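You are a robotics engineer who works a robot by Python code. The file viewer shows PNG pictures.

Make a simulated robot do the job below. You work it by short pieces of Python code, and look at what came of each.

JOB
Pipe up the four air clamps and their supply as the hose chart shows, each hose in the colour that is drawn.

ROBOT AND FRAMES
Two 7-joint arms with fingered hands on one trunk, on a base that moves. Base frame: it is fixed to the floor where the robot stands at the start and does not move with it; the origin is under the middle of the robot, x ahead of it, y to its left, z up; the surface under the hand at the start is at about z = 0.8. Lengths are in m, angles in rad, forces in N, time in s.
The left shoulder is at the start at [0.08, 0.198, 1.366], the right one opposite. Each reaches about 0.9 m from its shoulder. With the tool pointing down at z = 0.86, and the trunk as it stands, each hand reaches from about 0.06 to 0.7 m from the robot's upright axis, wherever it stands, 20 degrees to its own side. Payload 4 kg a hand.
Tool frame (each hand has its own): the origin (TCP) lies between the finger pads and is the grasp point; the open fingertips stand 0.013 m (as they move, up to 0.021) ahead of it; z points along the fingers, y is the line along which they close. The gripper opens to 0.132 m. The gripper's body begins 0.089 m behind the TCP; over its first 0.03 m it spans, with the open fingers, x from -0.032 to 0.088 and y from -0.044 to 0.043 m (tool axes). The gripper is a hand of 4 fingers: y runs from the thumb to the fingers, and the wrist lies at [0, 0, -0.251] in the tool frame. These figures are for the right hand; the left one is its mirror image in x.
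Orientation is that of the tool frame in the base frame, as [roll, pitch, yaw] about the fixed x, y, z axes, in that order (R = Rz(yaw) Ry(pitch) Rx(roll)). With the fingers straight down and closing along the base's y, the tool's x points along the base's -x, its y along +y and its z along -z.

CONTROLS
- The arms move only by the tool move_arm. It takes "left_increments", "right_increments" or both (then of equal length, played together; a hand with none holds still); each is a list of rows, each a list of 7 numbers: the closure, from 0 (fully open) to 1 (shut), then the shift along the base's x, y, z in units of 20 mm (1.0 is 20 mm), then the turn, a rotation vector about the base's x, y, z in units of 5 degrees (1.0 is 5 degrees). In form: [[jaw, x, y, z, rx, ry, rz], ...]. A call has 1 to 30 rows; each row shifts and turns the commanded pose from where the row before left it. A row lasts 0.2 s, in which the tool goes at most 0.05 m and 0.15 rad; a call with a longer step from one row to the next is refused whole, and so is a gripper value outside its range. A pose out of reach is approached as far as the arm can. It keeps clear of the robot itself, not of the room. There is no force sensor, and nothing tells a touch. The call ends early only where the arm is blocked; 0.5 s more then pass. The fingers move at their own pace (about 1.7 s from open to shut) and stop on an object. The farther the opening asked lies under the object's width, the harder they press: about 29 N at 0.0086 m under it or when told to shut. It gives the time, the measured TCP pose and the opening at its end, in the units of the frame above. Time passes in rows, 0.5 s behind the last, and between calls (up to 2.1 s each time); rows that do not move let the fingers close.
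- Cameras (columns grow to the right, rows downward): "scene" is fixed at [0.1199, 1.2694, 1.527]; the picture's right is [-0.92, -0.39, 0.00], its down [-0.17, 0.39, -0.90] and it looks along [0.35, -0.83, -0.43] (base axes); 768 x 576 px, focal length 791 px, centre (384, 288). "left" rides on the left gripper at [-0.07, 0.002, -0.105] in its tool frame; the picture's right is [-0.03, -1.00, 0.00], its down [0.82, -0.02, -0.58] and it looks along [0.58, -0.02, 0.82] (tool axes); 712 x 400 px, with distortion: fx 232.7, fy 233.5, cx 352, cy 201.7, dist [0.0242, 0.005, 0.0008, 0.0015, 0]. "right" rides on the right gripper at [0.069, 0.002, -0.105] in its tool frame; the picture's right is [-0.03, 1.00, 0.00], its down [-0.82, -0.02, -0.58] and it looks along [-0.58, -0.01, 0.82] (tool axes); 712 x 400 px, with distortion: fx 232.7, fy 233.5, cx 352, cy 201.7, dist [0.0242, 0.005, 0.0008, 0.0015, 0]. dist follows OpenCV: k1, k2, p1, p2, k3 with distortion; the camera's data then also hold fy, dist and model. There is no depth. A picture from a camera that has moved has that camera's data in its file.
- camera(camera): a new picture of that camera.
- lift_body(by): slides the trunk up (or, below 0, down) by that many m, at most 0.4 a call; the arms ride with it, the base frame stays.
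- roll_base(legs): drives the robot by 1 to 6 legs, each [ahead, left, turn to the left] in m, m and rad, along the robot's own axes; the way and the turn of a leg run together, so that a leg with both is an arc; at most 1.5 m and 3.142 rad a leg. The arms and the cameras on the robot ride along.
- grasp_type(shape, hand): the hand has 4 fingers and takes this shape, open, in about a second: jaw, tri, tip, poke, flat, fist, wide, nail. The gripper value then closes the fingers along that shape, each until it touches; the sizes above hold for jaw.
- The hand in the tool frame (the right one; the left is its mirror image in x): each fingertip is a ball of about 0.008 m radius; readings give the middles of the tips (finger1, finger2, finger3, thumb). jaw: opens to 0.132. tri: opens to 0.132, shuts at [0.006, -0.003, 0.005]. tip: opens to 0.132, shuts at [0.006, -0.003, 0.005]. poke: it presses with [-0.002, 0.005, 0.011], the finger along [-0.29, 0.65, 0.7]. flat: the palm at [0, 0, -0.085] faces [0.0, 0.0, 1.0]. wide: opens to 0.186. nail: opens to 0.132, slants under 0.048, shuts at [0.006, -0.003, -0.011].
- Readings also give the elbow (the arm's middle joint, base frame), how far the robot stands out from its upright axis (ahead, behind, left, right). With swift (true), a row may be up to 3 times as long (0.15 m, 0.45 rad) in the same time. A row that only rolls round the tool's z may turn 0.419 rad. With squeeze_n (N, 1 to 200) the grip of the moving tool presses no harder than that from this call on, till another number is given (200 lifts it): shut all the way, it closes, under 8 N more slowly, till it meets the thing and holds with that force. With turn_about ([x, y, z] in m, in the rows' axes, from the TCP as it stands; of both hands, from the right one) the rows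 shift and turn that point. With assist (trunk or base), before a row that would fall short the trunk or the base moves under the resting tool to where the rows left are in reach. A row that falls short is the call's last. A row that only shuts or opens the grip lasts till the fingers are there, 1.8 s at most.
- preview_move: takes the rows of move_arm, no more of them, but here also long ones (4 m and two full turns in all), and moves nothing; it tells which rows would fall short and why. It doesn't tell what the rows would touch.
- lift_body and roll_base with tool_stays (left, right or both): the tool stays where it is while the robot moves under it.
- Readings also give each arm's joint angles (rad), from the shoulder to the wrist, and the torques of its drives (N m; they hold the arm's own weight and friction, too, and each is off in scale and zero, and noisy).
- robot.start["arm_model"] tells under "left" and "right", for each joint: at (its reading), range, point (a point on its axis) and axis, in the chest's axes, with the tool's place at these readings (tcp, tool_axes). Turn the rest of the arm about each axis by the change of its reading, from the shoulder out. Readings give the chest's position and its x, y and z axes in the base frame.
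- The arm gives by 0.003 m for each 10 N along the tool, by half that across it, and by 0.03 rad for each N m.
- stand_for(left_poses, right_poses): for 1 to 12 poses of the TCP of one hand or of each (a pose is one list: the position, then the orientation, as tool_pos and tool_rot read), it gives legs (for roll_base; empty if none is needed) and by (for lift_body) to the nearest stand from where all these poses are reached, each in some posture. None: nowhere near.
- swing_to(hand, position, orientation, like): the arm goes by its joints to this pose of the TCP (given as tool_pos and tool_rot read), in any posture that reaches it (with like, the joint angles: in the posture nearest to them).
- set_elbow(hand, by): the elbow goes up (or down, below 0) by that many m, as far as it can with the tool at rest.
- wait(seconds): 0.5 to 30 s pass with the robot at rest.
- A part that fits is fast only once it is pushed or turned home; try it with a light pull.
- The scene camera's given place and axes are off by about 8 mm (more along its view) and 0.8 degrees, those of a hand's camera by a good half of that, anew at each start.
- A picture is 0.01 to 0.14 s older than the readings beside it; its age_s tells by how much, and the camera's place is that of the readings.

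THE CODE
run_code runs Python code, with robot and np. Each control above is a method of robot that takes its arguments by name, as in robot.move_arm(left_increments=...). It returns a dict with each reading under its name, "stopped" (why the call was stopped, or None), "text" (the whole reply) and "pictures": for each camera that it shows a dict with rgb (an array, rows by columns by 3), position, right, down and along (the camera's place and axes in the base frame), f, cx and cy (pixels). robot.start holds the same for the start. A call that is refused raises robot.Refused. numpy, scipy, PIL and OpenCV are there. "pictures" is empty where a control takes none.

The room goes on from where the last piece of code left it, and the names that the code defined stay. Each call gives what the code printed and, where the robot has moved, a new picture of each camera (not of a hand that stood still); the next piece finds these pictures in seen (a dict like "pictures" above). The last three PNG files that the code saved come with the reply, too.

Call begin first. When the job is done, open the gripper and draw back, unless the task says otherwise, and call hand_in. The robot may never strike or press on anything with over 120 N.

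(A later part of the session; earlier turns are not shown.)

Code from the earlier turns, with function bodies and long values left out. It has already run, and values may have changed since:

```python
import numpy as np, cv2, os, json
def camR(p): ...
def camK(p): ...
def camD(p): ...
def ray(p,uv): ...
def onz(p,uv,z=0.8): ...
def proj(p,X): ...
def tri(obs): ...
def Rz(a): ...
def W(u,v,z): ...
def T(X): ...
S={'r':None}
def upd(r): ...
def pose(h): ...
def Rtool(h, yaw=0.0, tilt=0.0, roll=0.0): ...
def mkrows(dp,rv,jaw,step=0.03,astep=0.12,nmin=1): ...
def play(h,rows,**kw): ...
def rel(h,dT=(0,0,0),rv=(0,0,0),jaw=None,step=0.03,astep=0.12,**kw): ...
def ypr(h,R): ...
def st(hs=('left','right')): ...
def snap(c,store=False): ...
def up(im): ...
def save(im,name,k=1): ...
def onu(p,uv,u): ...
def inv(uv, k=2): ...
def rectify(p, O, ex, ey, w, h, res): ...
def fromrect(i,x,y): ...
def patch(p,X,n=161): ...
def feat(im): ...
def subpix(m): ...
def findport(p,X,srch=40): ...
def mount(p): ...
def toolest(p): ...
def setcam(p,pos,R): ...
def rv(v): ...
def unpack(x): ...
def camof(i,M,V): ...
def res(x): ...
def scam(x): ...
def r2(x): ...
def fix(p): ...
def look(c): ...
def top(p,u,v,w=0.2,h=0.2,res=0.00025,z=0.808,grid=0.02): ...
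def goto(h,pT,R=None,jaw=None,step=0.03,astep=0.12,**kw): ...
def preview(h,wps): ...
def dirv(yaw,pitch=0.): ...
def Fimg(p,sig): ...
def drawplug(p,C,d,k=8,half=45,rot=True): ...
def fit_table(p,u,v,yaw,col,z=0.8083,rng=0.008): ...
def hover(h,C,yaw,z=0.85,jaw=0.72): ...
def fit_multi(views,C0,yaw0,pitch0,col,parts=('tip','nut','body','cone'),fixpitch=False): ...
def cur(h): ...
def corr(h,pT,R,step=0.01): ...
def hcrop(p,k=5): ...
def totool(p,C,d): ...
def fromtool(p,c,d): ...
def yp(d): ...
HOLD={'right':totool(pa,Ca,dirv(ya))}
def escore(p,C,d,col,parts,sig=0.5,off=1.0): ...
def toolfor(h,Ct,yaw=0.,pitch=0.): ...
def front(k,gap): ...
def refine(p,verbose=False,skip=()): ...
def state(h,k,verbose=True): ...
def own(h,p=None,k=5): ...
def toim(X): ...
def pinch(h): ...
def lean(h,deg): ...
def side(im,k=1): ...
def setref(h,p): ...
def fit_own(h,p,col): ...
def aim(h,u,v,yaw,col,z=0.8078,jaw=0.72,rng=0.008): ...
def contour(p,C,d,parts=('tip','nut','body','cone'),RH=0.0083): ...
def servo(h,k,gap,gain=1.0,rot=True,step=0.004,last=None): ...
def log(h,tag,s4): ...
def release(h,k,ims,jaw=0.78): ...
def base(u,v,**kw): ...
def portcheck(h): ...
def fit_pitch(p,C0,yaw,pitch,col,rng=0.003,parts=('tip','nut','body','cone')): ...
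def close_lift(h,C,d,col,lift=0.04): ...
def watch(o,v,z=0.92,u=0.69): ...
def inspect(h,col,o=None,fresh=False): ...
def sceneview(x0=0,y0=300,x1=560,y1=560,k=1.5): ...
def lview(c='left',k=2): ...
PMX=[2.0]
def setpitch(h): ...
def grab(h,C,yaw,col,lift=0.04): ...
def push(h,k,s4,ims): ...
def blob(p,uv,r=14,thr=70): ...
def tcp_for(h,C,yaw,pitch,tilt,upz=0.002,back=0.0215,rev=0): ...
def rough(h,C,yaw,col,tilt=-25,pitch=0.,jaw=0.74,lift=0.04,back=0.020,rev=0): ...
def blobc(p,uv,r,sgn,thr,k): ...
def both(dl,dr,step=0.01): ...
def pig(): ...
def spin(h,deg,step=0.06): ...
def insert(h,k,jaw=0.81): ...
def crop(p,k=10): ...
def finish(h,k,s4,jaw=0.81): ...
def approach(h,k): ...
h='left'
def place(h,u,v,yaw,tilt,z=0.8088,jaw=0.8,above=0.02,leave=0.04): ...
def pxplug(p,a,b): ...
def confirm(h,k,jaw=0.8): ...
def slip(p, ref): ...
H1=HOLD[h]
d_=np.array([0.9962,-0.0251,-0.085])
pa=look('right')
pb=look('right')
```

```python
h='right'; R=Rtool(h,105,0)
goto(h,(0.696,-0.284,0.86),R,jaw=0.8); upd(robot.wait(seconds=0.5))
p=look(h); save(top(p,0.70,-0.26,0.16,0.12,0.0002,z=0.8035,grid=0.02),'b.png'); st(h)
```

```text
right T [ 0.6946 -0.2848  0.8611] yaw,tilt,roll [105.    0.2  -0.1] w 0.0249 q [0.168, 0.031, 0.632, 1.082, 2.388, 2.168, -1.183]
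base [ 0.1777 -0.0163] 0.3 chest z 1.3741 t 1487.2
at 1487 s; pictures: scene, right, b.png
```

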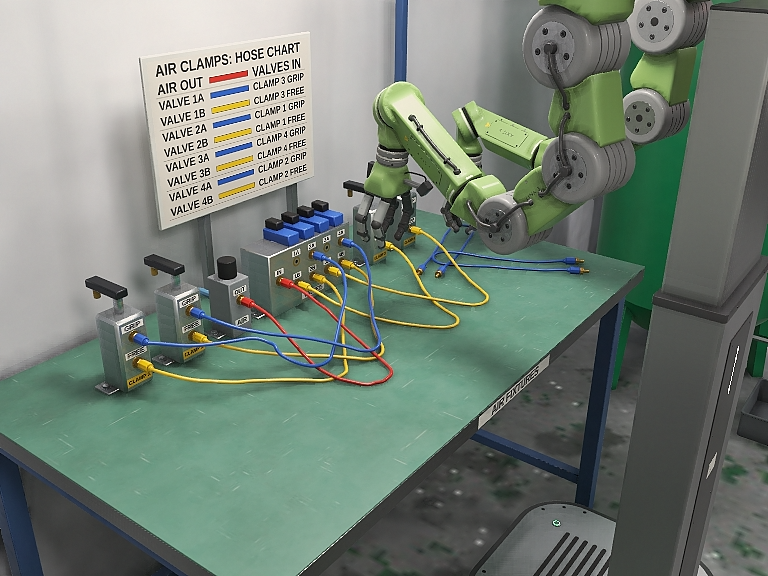

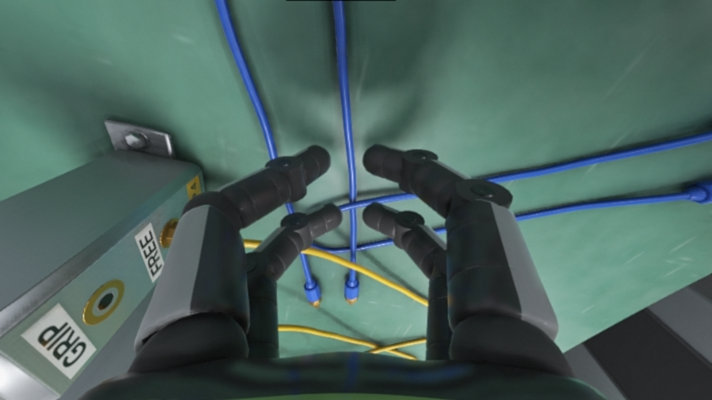

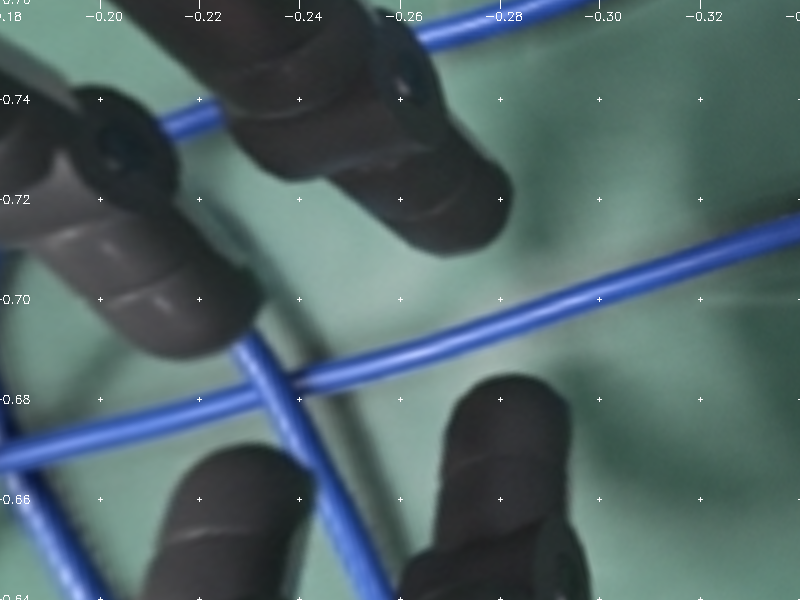

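```python
R=Rtool(h,106,0)
corr(h,(0.696,-0.284,0.825),R); q,Rc,p=corr(h,(0.696,-0.284,0.8135),R,0.004); print(q)
if q[2]>0.8143: rel(h,(0,0,-0.0015))
rel(h,jaw=1.0,squeeze_n=10); upd(robot.wait(seconds=1.0)); print(T(pose(h)[0]),S['r'][h+'_fingertips'],S['r'][h+'_gripper_width'])
rel(h,(0,0,0.008),step=0.004); print(S['r'][h+'_fingertips'],S['r'][h+'_gripper_width'])
cr=lambda: side(look(h)['rgb'][110:340,220:490],2)
ims=[cr()]
D=-dirv(106)
rel(h,0.05*D,step=0.008); ims.append(cr()); print(S['r'][h+'_fingertips'],S['r'][h+'_gripper_width'],S['r'][h+'_joint torques'])
save(np.hstack(ims),'a.png'); st(h)
```

```text
[ 0.697  -0.2846  0.8147]
[ 0.6976 -0.2844  0.8162] [[0.018, 0.0088, 0.0054], [-0.0175, 0.0078, 0.0069], [-0.0174, -0.0073, 0.0071], [0.0178, -0.0065, 0.0076]] 0.0001
[[0.0186, 0.0074, 0.0065], [-0.0185, 0.006, 0.0062], [-0.0181, -0.006, 0.0074], [0.0178, -0.0032, 0.0058]] 0.0001
[[0.0186, 0.0074, 0.0065], [-0.0185, 0.006, 0.0062], [-0.0181, -0.006, 0.0074], [0.0178, -0.0032, 0.0058]] 0.0001 [-0.66, 12.31, 11.73, 6.87, -0.25, -0.22, 0.02]
right T [ 0.7096 -0.3315  0.8182] yaw,tilt,roll [106.1   0.5   0.3] w 0.0001 q [0.262, 0.199, 0.456, 0.963, 2.492, 1.984, -1.194]
base [ 0.1777 -0.0163] 0.3 chest z 1.3694 t 1495.0
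at 1495 s; pictures: scene, right, a.png
```

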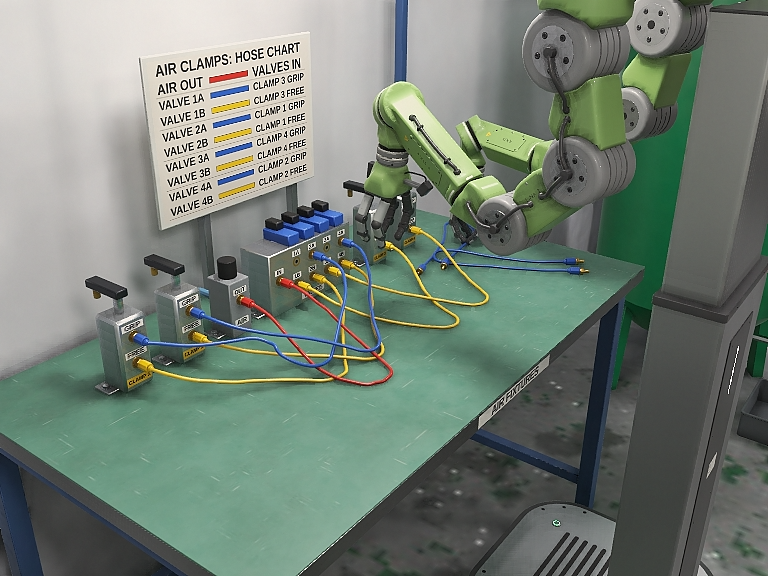

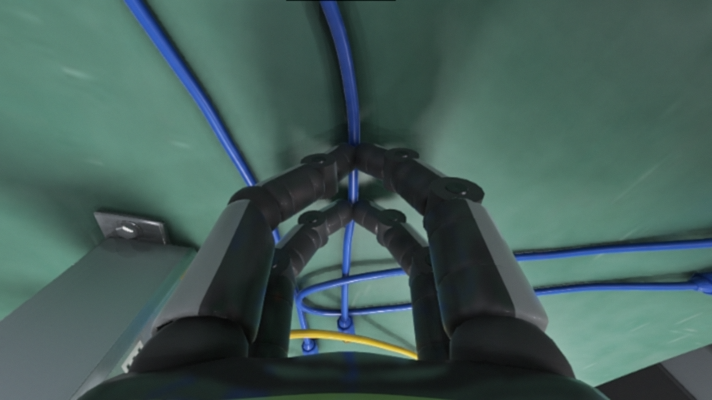

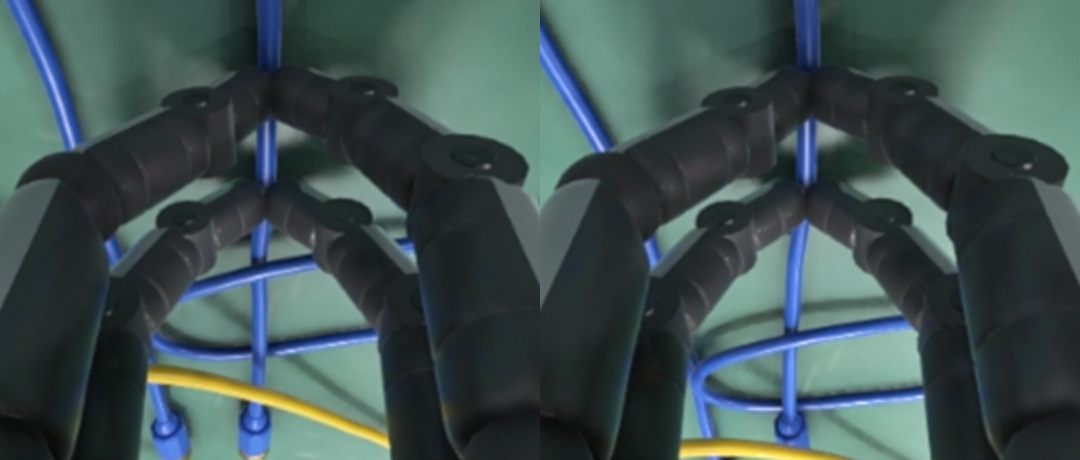

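```python
goto('left',(0.60,-0.09,0.96),Rtool('left',-55,8),jaw=0.0); upd(robot.wait(seconds=0.5))
tv=lambda: top(look('left'),0.70,-0.25,0.32,0.16,0.0005,z=0.806,grid=0.05)
ims=[tv()]
for i in range(2):
    rel(h,0.04*D+[0,0,0.001],step=0.008); ims.append(tv()); print(T(pose(h)[0]),S['r'][h+'_joint torques'])
save(np.vstack(ims),'a.png'); st()
```

```text
[ 0.7215 -0.3731  0.8218] [-0.98, 13.47, 11.78, 6.88, -0.2, -0.12, 0.06]
[ 0.7312 -0.4088  0.8203] [-0.98, 14.59, 11.89, 6.77, -0.11, -0.07, 0.05]
left T [ 0.5995 -0.0919  0.9595] yaw,tilt,roll [-55.1   8.    0.1] w 0.1309 q [-0.649, -0.099, 0.81, 1.347, 2.208, 2.491, 0.297]
right T [ 0.7312 -0.4088  0.8203] yaw,tilt,roll [106.1   0.3   0.3] w 0.0001 q [0.394, 0.435, 0.311, 0.796, 2.546, 1.874, -1.271]
base [ 0.1777 -0.0163] 0.3 chest z 1.3703 t 1501.7
at 1502 s; pictures: scene, right, left, a.png
```

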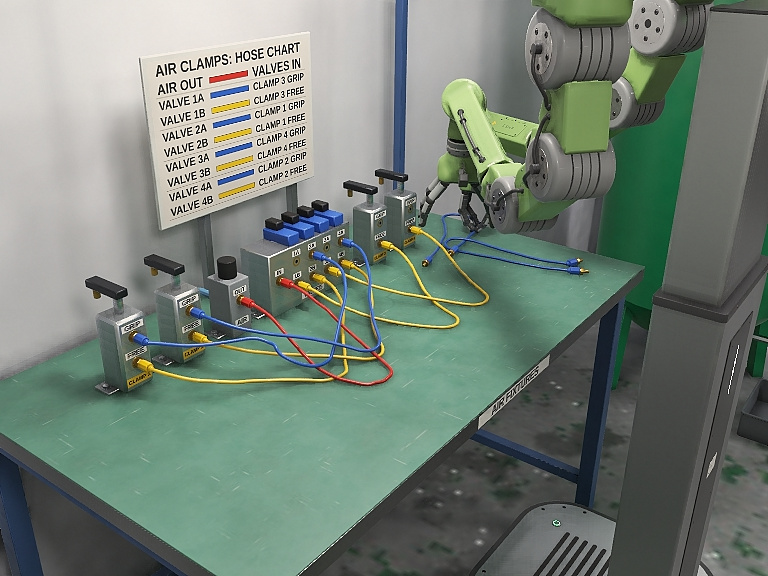

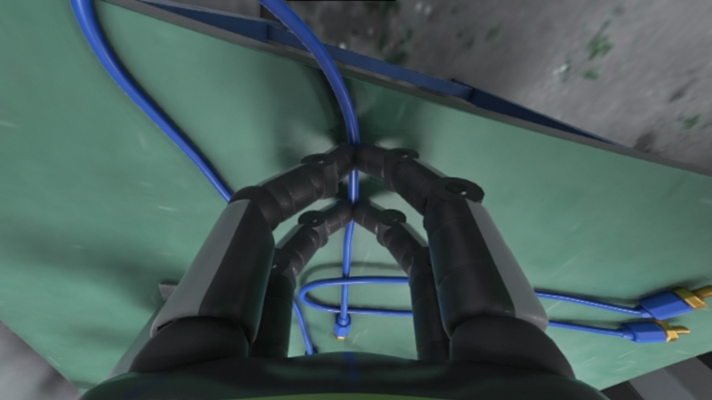

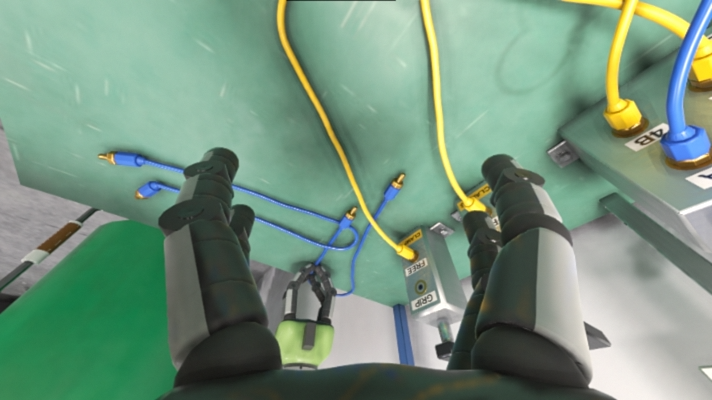

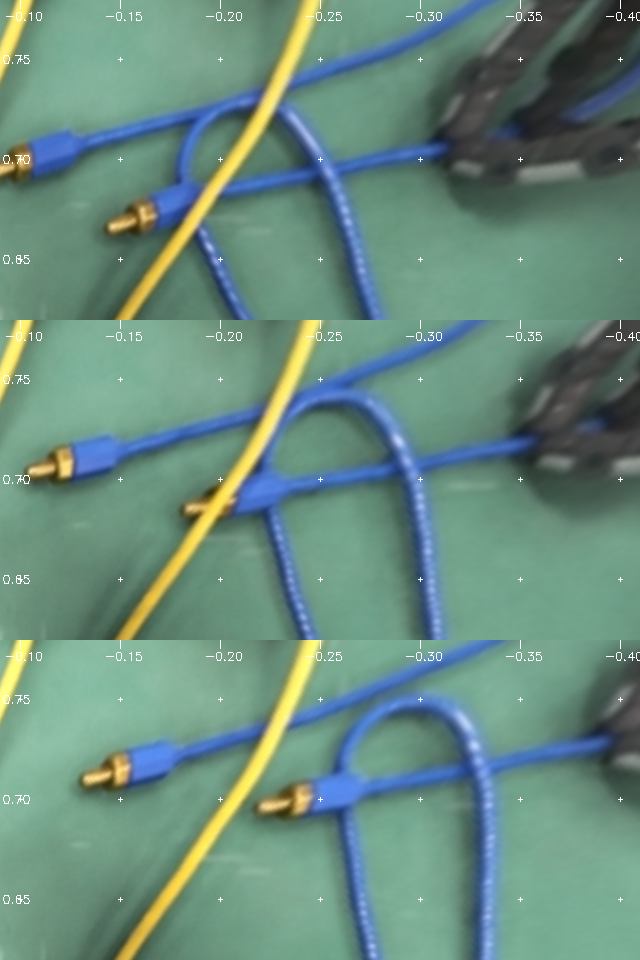

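```python
goto('left',(0.60,-0.14,0.95),Rtool('left',-60,8),jaw=0.0); upd(robot.wait(seconds=0.5))
tv=lambda: side(look('left')['rgb'][170:320,260:460][::-1,::-1],3)
ims=[tv()]
rel(h,(-0.005,0,0.03),step=0.006); ims.append(tv()); print(T(pose(h)[0]),S['r'][h+'_fingertips'])
save(np.hstack(ims),'a.png')
```

```text
[ 0.7276 -0.4106  0.8524] [[0.0186, 0.0074, 0.0065], [-0.0185, 0.006, 0.0062], [-0.0181, -0.006, 0.0074], [0.0178, -0.0032, 0.0058]]
at 1505 s; pictures: scene, right, left, a.png
```

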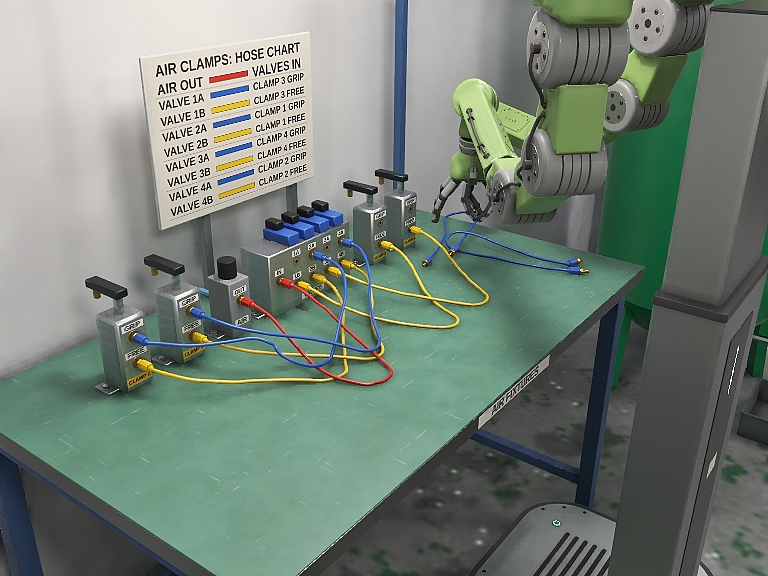

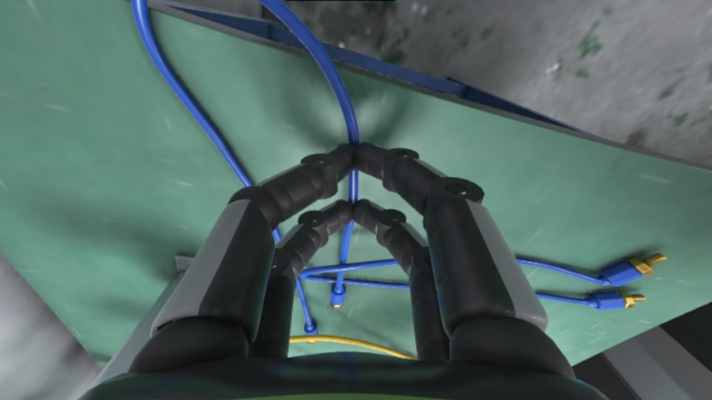

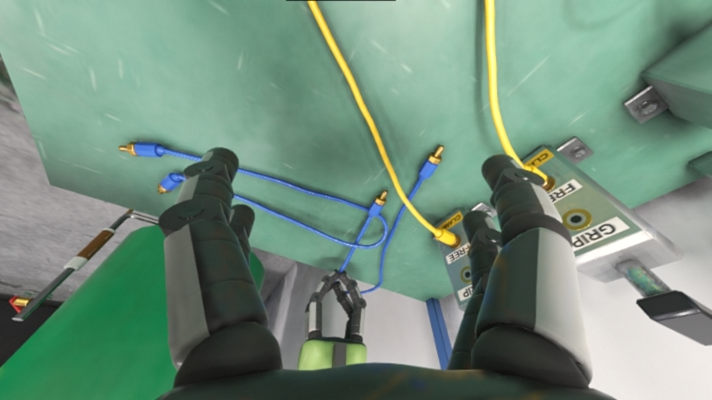

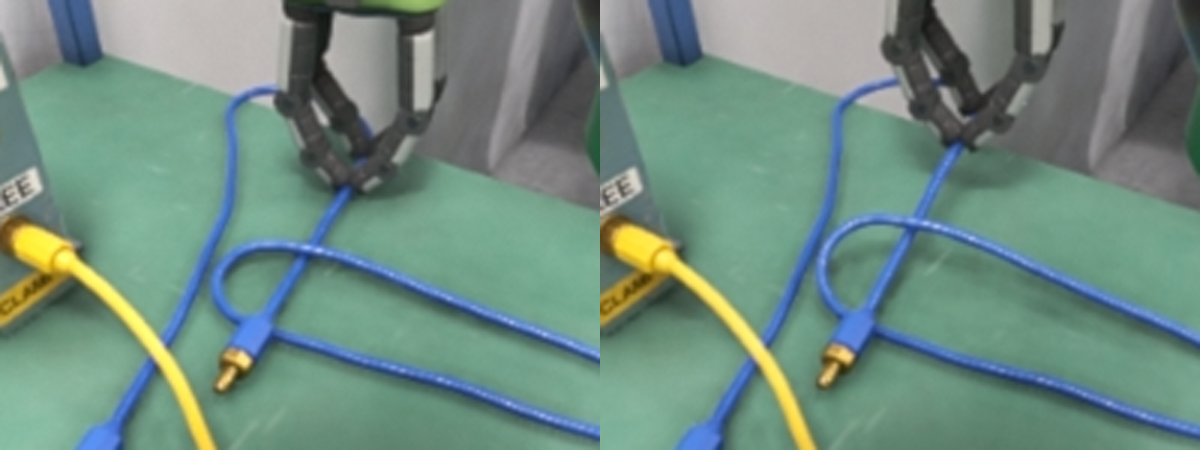

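```python
tv=lambda: side(look('left')['rgb'][170:360,260:460][::-1,::-1],2.5)
ims=[]
goto(h,(0.72,-0.405,0.885),Rtool(h,106,-12),step=0.008,astep=0.06); ims.append(tv())
goto(h,(0.715,-0.40,0.92),Rtool(h,106,-24),step=0.008,astep=0.06); ims.append(tv())
save(np.hstack(ims),'a.png'); st(h); print(S['r'][h+'_fingertips'])
```

```text
right T [ 0.7157 -0.3988  0.9212] yaw,tilt,roll [105.9 -24.2   0.1] w 0.0001 q [0.202, 0.031, 0.641, 1.211, 2.073, 2.056, -1.25]
base [ 0.1777 -0.0163] 0.3 chest z 1.3703 t 1508.0
[[0.0185, 0.0057, 0.0062], [-0.0185, 0.006, 0.0062], [-0.0181, -0.006, 0.0074], [0.0178, -0.0021, 0.0064]]
at 1508 s; pictures: scene, right, a.png
```

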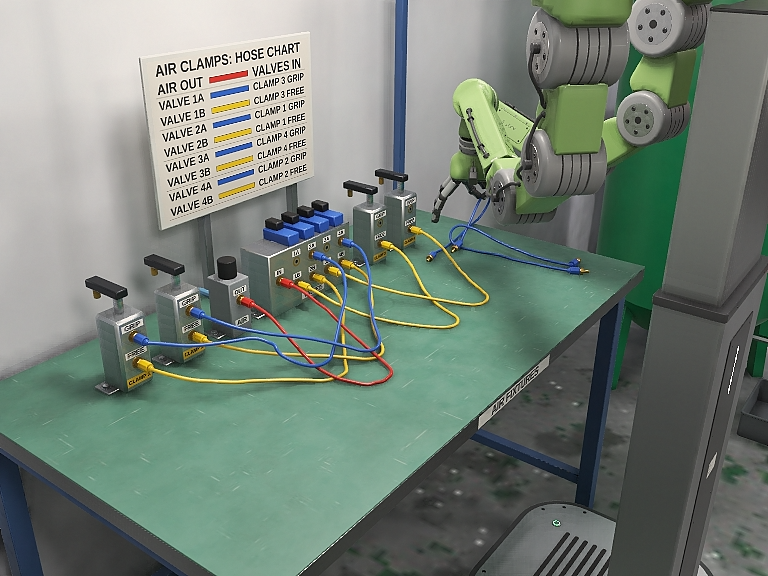

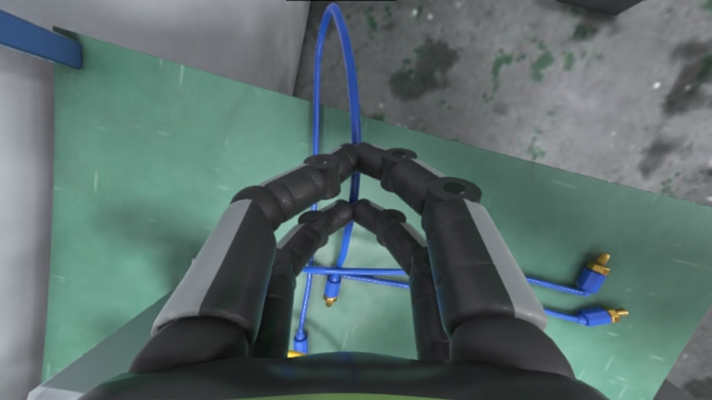

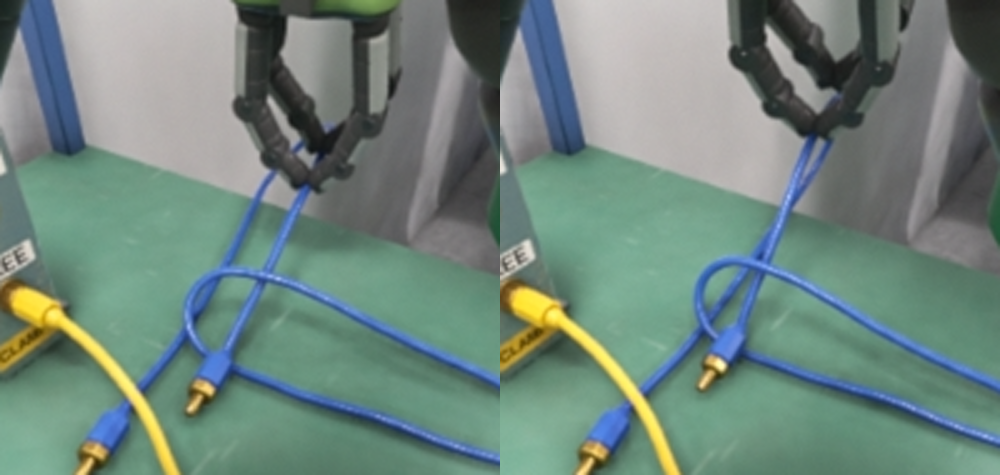

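```python
ims=[]
goto(h,(0.715,-0.395,0.945),Rtool(h,106,-30),step=0.008,astep=0.06); ims.append(tv())
goto(h,(0.715,-0.39,0.975),Rtool(h,106,-34),step=0.008,astep=0.06); ims.append(tv())
save(np.hstack(ims),'a.png'); st(h); print(S['r'][h+'_fingertips'])
```

```text
right T [ 0.7144 -0.3918  0.9741] yaw,tilt,roll [105.4 -34.1   0.2] w 0.0001 q [0.105, -0.042, 0.735, 1.286, 1.859, 2.117, -1.257]
base [ 0.1777 -0.0163] 0.3 chest z 1.3703 t 1512.8
[[0.0185, 0.0057, 0.0062], [-0.0185, 0.006, 0.0062], [-0.0181, -0.006, 0.0074], [0.0178, -0.0021, 0.0064]]
at 1513 s; pictures: scene, right, a.png
```

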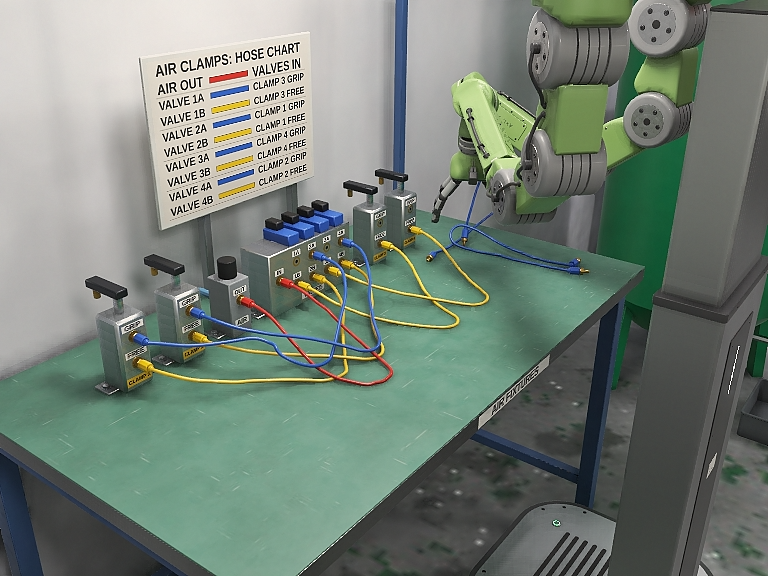

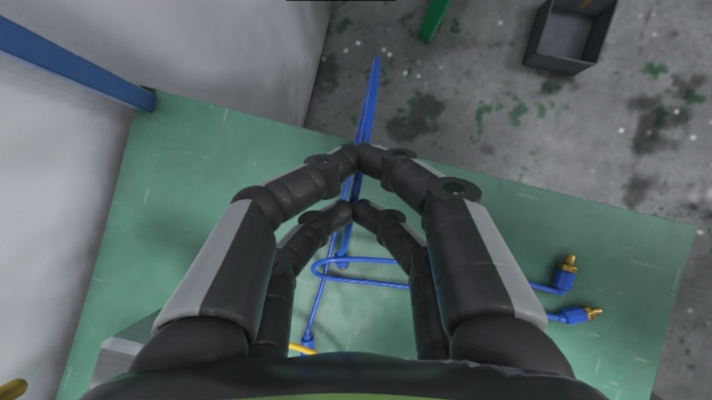

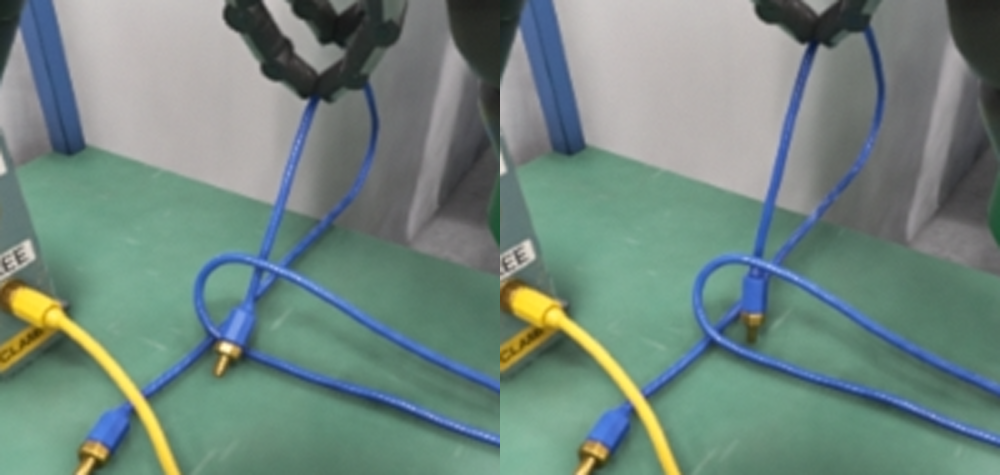

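```python
ims=[]
goto(h,(0.715,-0.40,1.0),Rtool(h,106,-34),step=0.008,astep=0.06); ims.append(tv())
goto(h,(0.712,-0.40,1.025),Rtool(h,106,-30),step=0.008,astep=0.06); ims.append(tv())
save(np.hstack(ims),'a.png'); st(h); print(S['r'][h+'_fingertips'])
```

```text
right T [ 0.7116 -0.4016  1.0259] yaw,tilt,roll [106.3 -29.7  -0.3] w 0.0001 q [0.161, -0.04, 0.892, 1.258, 1.806, 2.316, -1.485]
base [ 0.1777 -0.0163] 0.3 chest z 1.3703 t 1517.5
[[0.0185, 0.0057, 0.0062], [-0.0185, 0.006, 0.0062], [-0.0181, -0.006, 0.0074], [0.0178, -0.0021, 0.0064]]
at 1518 s; pictures: scene, right, a.png
```

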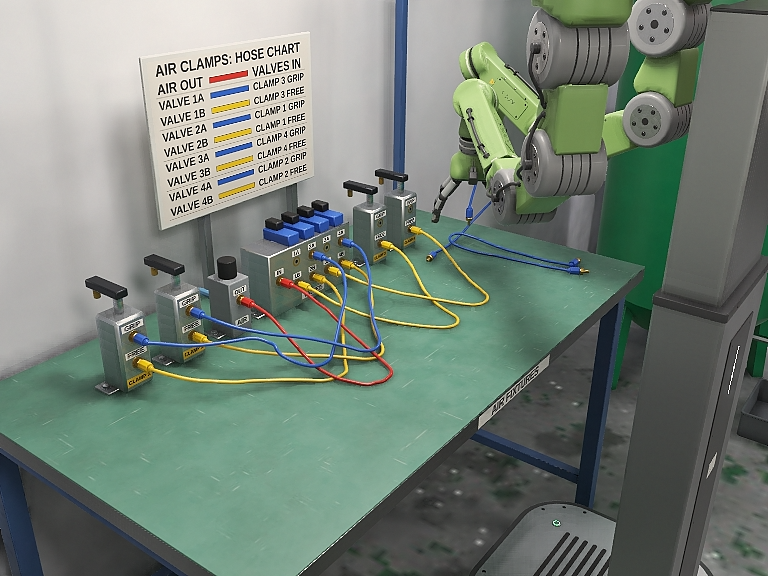

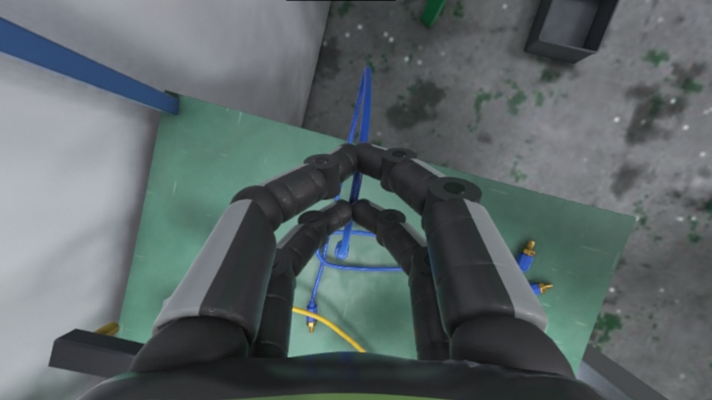

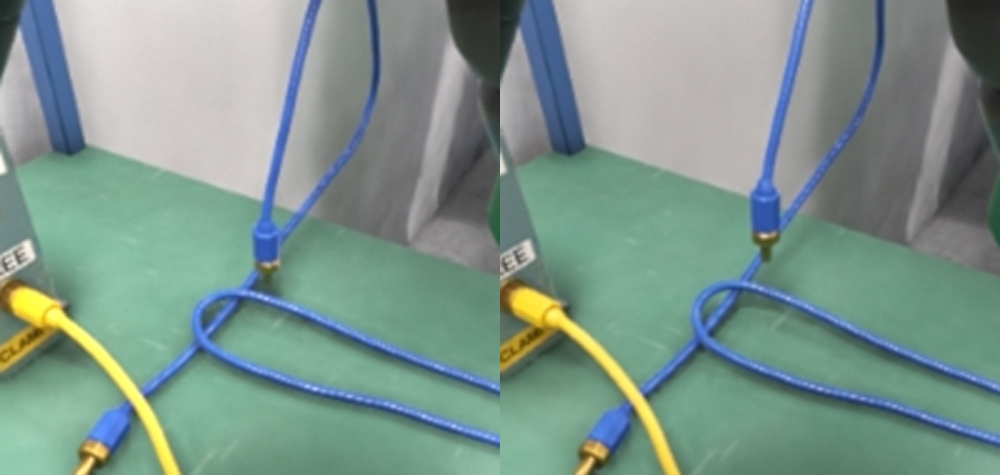

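```python
ims=[]
goto(h,(0.76,-0.39,1.025),Rtool(h,112,-30),step=0.008,astep=0.06); ims.append(tv())
goto(h,(0.80,-0.385,1.03),Rtool(h,118,-30),step=0.008,astep=0.06); ims.append(tv())
save(np.hstack(ims),'a.png'); st(h); print(S['r'][h+'_fingertips'])
```

```text
right T [ 0.7986 -0.384   1.032 ] yaw,tilt,roll [118.  -30.2   0.1] w 0.0001 q [0.127, 0.239, 0.733, 1.077, 1.986, 2.117, -1.475]
base [ 0.1777 -0.0163] 0.3 chest z 1.3703 t 1523.5
[[0.0185, 0.0057, 0.0062], [-0.0185, 0.006, 0.0062], [-0.0181, -0.006, 0.0074], [0.0178, -0.0021, 0.0064]]
at 1524 s; pictures: scene, right, a.png
```

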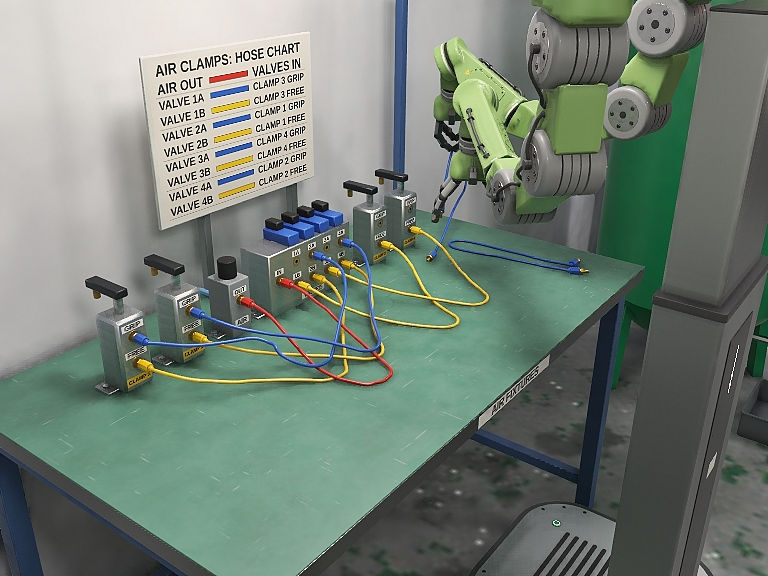

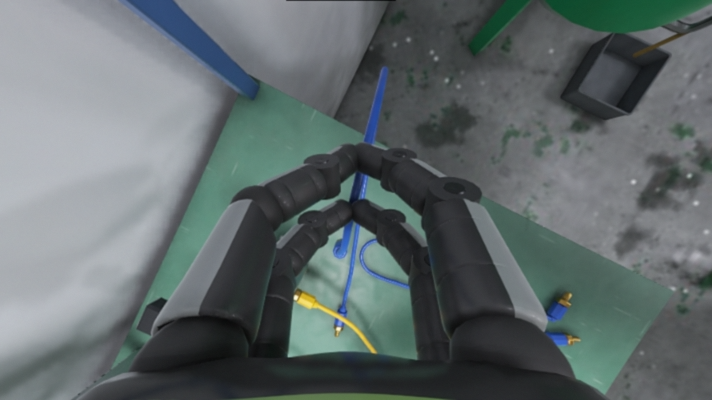

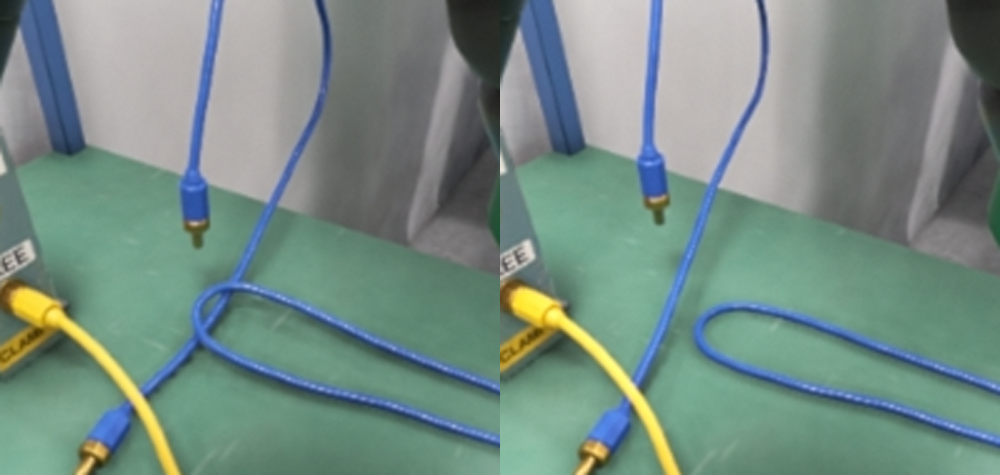

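```python
goto('left',(0.62,0.14,0.98),Rtool('left',-50,10),jaw=0.3)
goto(h,(0.72,-0.39,1.06),Rtool(h,110,-30),step=0.012,astep=0.06)
goto(h,(0.62,-0.37,1.06),Rtool(h,100,-30),step=0.012,astep=0.06)
i1=sceneview(340,130,680,340,2.5)
base(0.03,-0.02)
save(np.vstack([i1,sceneview(340,130,680,340,2.5)]),'a.png'); st(); print(S['r'][h+'_fingertips'])
```

```text
base [ 0.0248 -0.0193] -0.1
left T [0.4752 0.1374 0.9804] yaw,tilt,roll [-50.2  10.3   0.5] w 0.0891 q [-0.028, -0.435, 1.058, 1.487, 2.197, 2.625, -0.3]
right T [ 0.4743 -0.3737  1.0611] yaw,tilt,roll [100.1 -30.   -0.5] w 0.0001 q [0.106, -0.417, 1.215, 1.415, 1.506, 2.627, -1.651]
base [ 0.0248 -0.0193] -0.1 chest z 1.3715 t 1535.6
[[0.0185, 0.0057, 0.0062], [-0.0185, 0.006, 0.0062], [-0.0184, -0.0063, 0.0066], [0.0178, -0.0021, 0.0064]]
at 1536 s; pictures: scene, right, left, a.png
```

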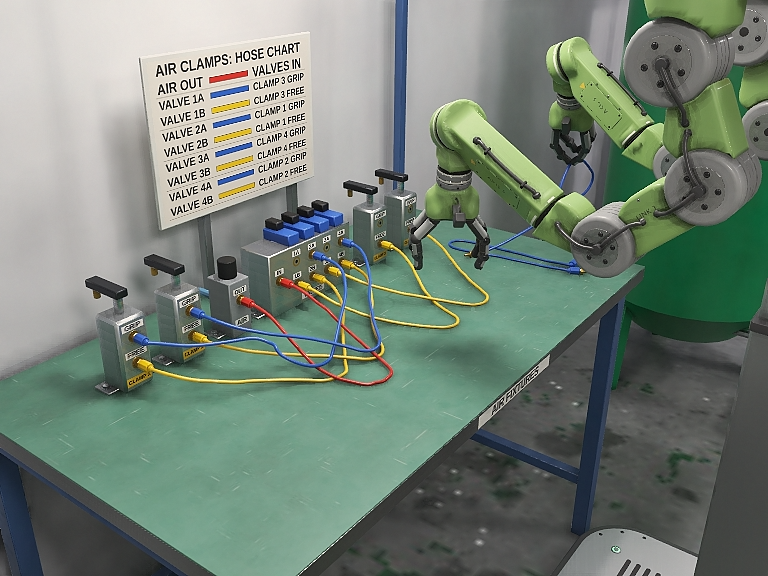

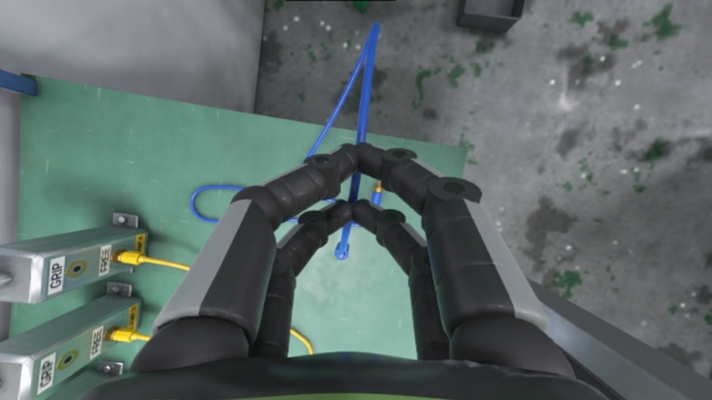

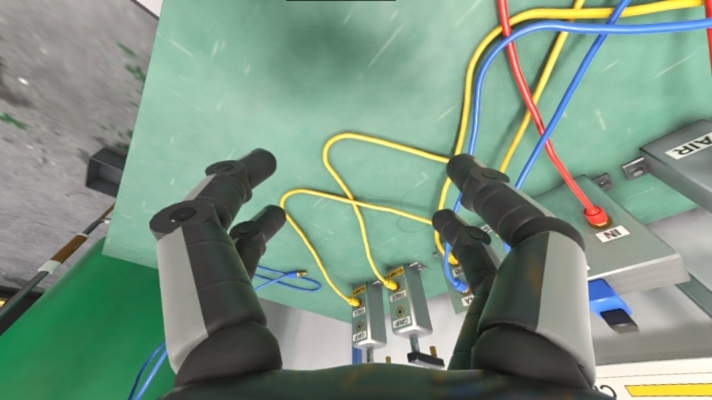

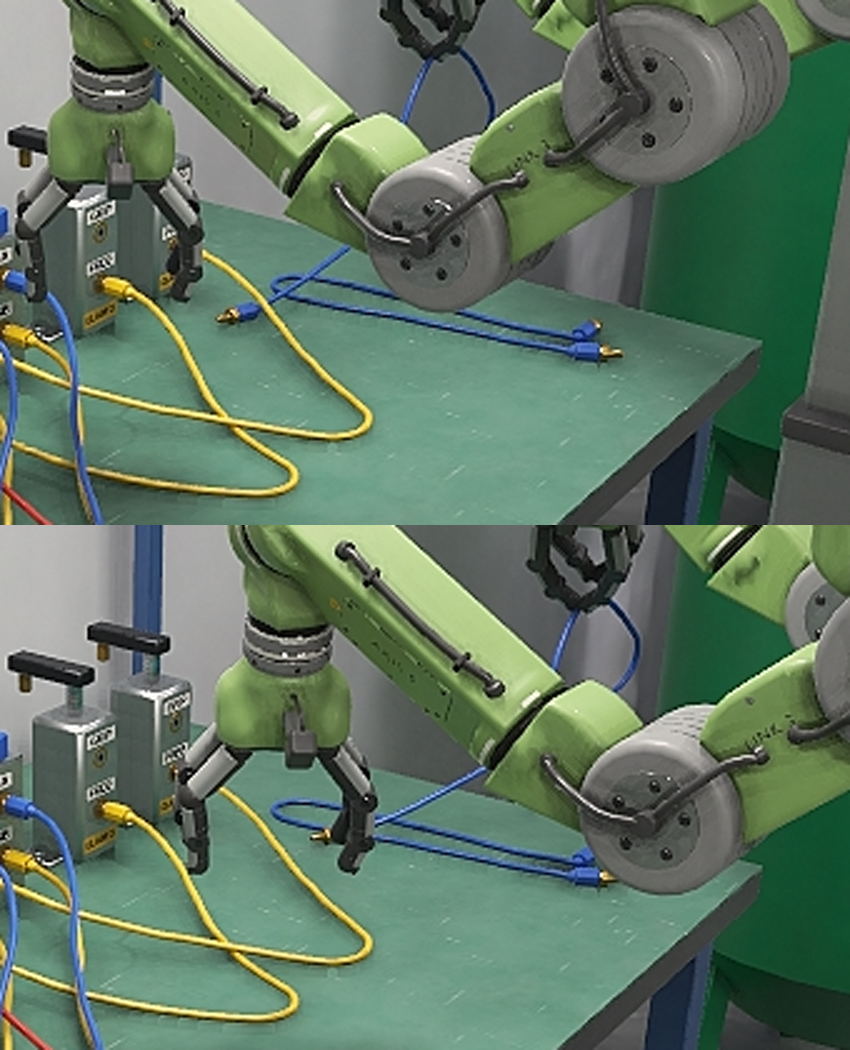

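```python
goto('left',(0.50,0.20,1.0),Rtool('left',-50,12),jaw=0.3)
base(-0.05,0.10)
i1=sceneview(340,170,680,380,2.5)
base(-0.05,0.30)
save(np.vstack([i1,sceneview(340,170,680,380,2.5)]),'a.png'); st(); print(S['r'][h+'_fingertips'])
```

```text
base [-0.0484  0.1053] -0.1
base [-0.0477  0.2967] 0.1
left T [0.4261 0.5121 0.9992] yaw,tilt,roll [-50.2  11.7  -0.1] w 0.0891 q [0.171, -0.374, 1.141, 1.326, 2.253, 2.625, -0.469]
right T [ 0.3967 -0.0642  1.0576] yaw,tilt,roll [100.  -29.9  -0.3] w 0.0001 q [0.106, -0.415, 1.192, 1.431, 1.52, 2.613, -1.635]
base [-0.0477  0.2967] 0.1 chest z 1.3741 t 1543.2
[[0.0185, 0.0057, 0.0062], [-0.0185, 0.006, 0.0062], [-0.0184, -0.0063, 0.0066], [0.0178, -0.0021, 0.0064]]
at 1543 s; pictures: scene, right, left, a.png
```

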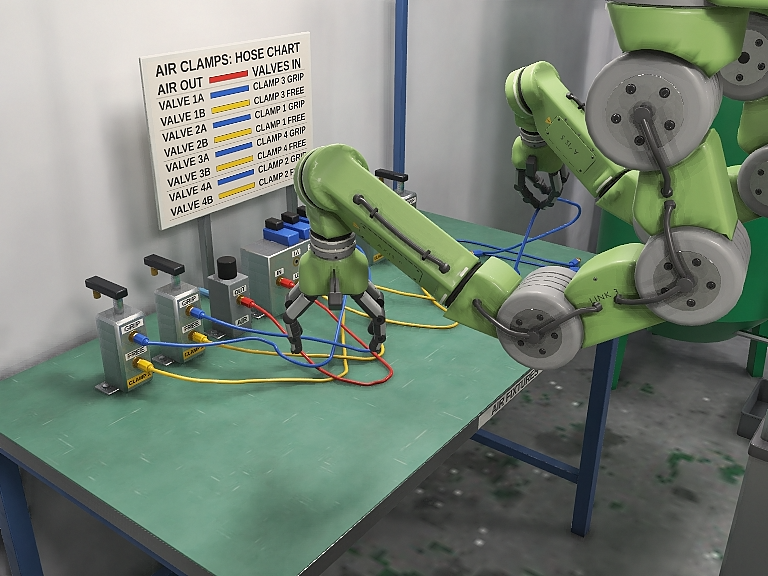

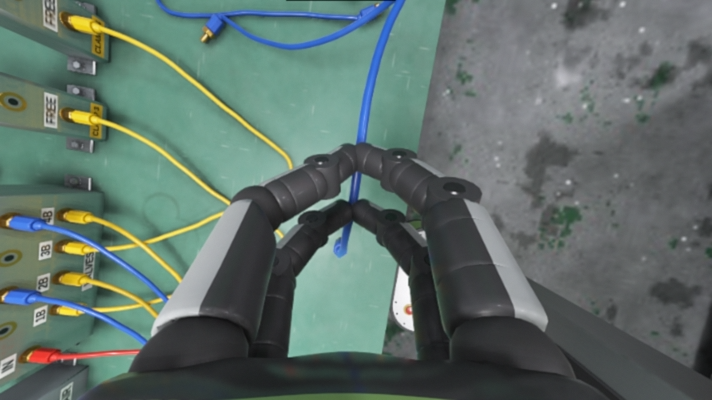

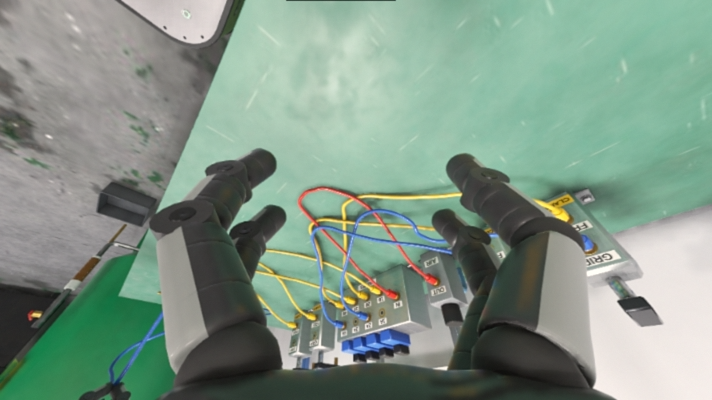

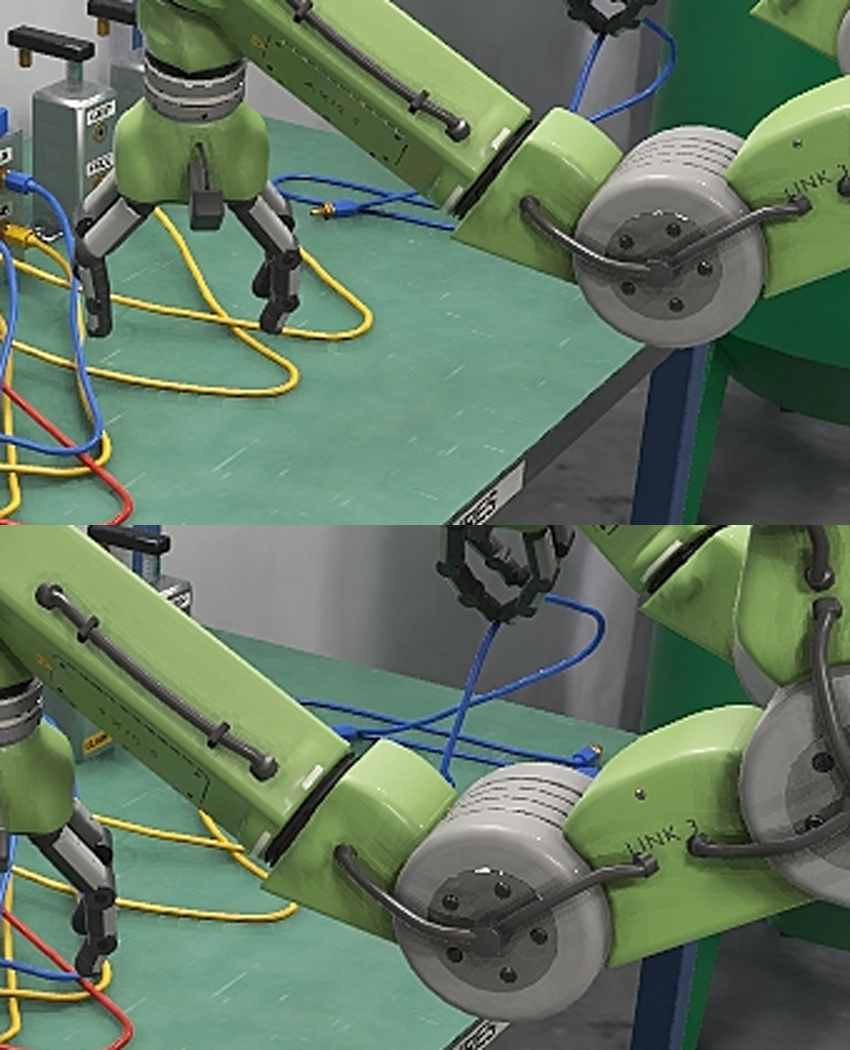

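```python
goto('left',(0.42,0.70,1.0),Rtool('left',-60,14),jaw=0.3)
goto(h,(0.385,0.12,1.04),Rtool(h,92,-28),step=0.015,astep=0.06)
save(sceneview(340,170,680,420,2.5),'a.png'); st(); print(S['r'][h+'_fingertips'])
```

```text
left T [0.4193 0.7025 0.9985] yaw,tilt,roll [-60.   14.   -0.1] w 0.0891 q [0.637, -0.103, 1.101, 0.962, 2.342, 2.599, -1.072]
right T [0.3878 0.12   1.0401] yaw,tilt,roll [ 92.1 -28.2   0.1] w 0.0001 q [-0.379, -0.515, 1.511, 0.955, 1.3, 2.878, -1.199]
base [-0.0477  0.2972] 0.1 chest z 1.3889 t 1551.8
[[0.0185, 0.0057, 0.0062], [-0.0185, 0.006, 0.0062], [-0.0184, -0.0063, 0.0066], [0.0178, -0.0021, 0.0064]]
at 1552 s; pictures: scene, right, left, a.png
```

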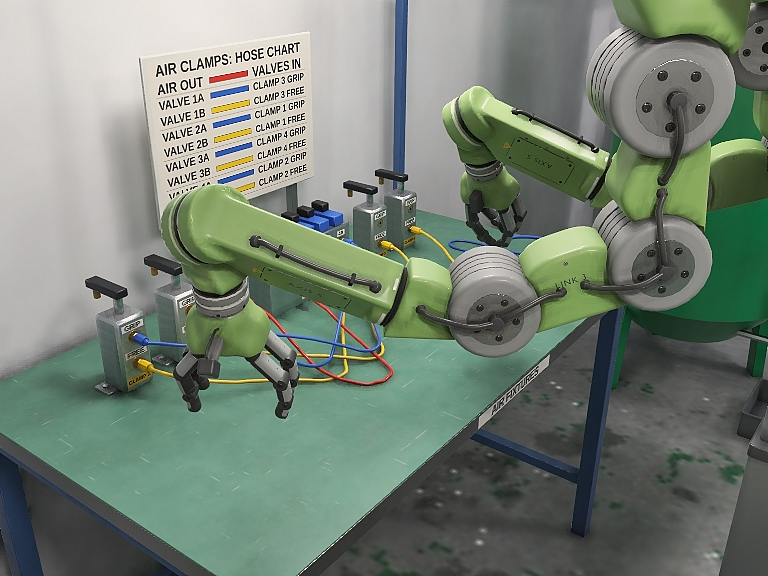

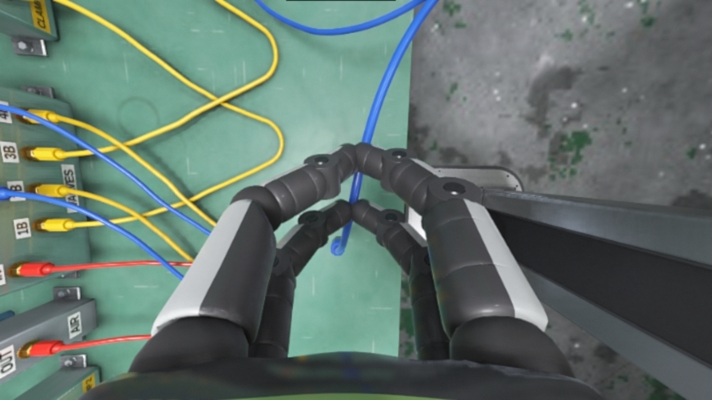

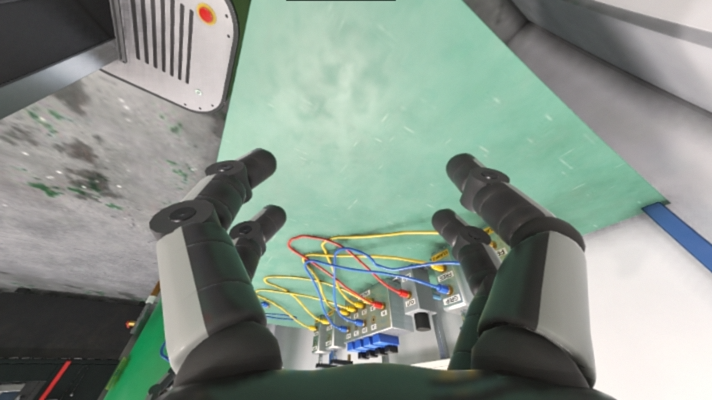

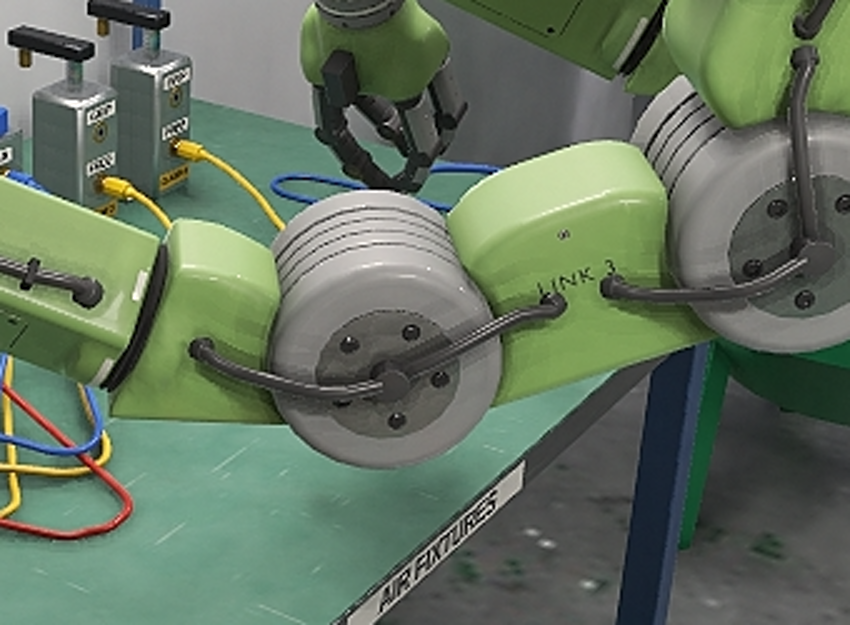

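```python
base(-0.05,0.40)
goto('left',(0.47,0.52,0.96),Rtool('left',-95,18),jaw=0.0); upd(robot.wait(seconds=0.5))
save(side(look('left')['rgb'][180:370,230:490][::-1,::-1],4),'a.png'); st()
```

```text
base [-0.0489  0.3983] -0.4
left T [0.4714 0.5197 0.9609] yaw,tilt,roll [-95.2  18.   -0.3] w 0.1319 q [0.0, -0.04, 0.901, 1.03, 2.525, 2.447, -0.929]
right T [0.3859 0.2213 1.0397] yaw,tilt,roll [ 92.2 -28.2   0.1] w 0.0001 q [-0.38, -0.515, 1.513, 0.953, 1.299, 2.878, -1.199]
base [-0.0488  0.3979] -0.5 chest z 1.389 t 1559.6
at 1560 s; pictures: scene, right, left, a.png
```

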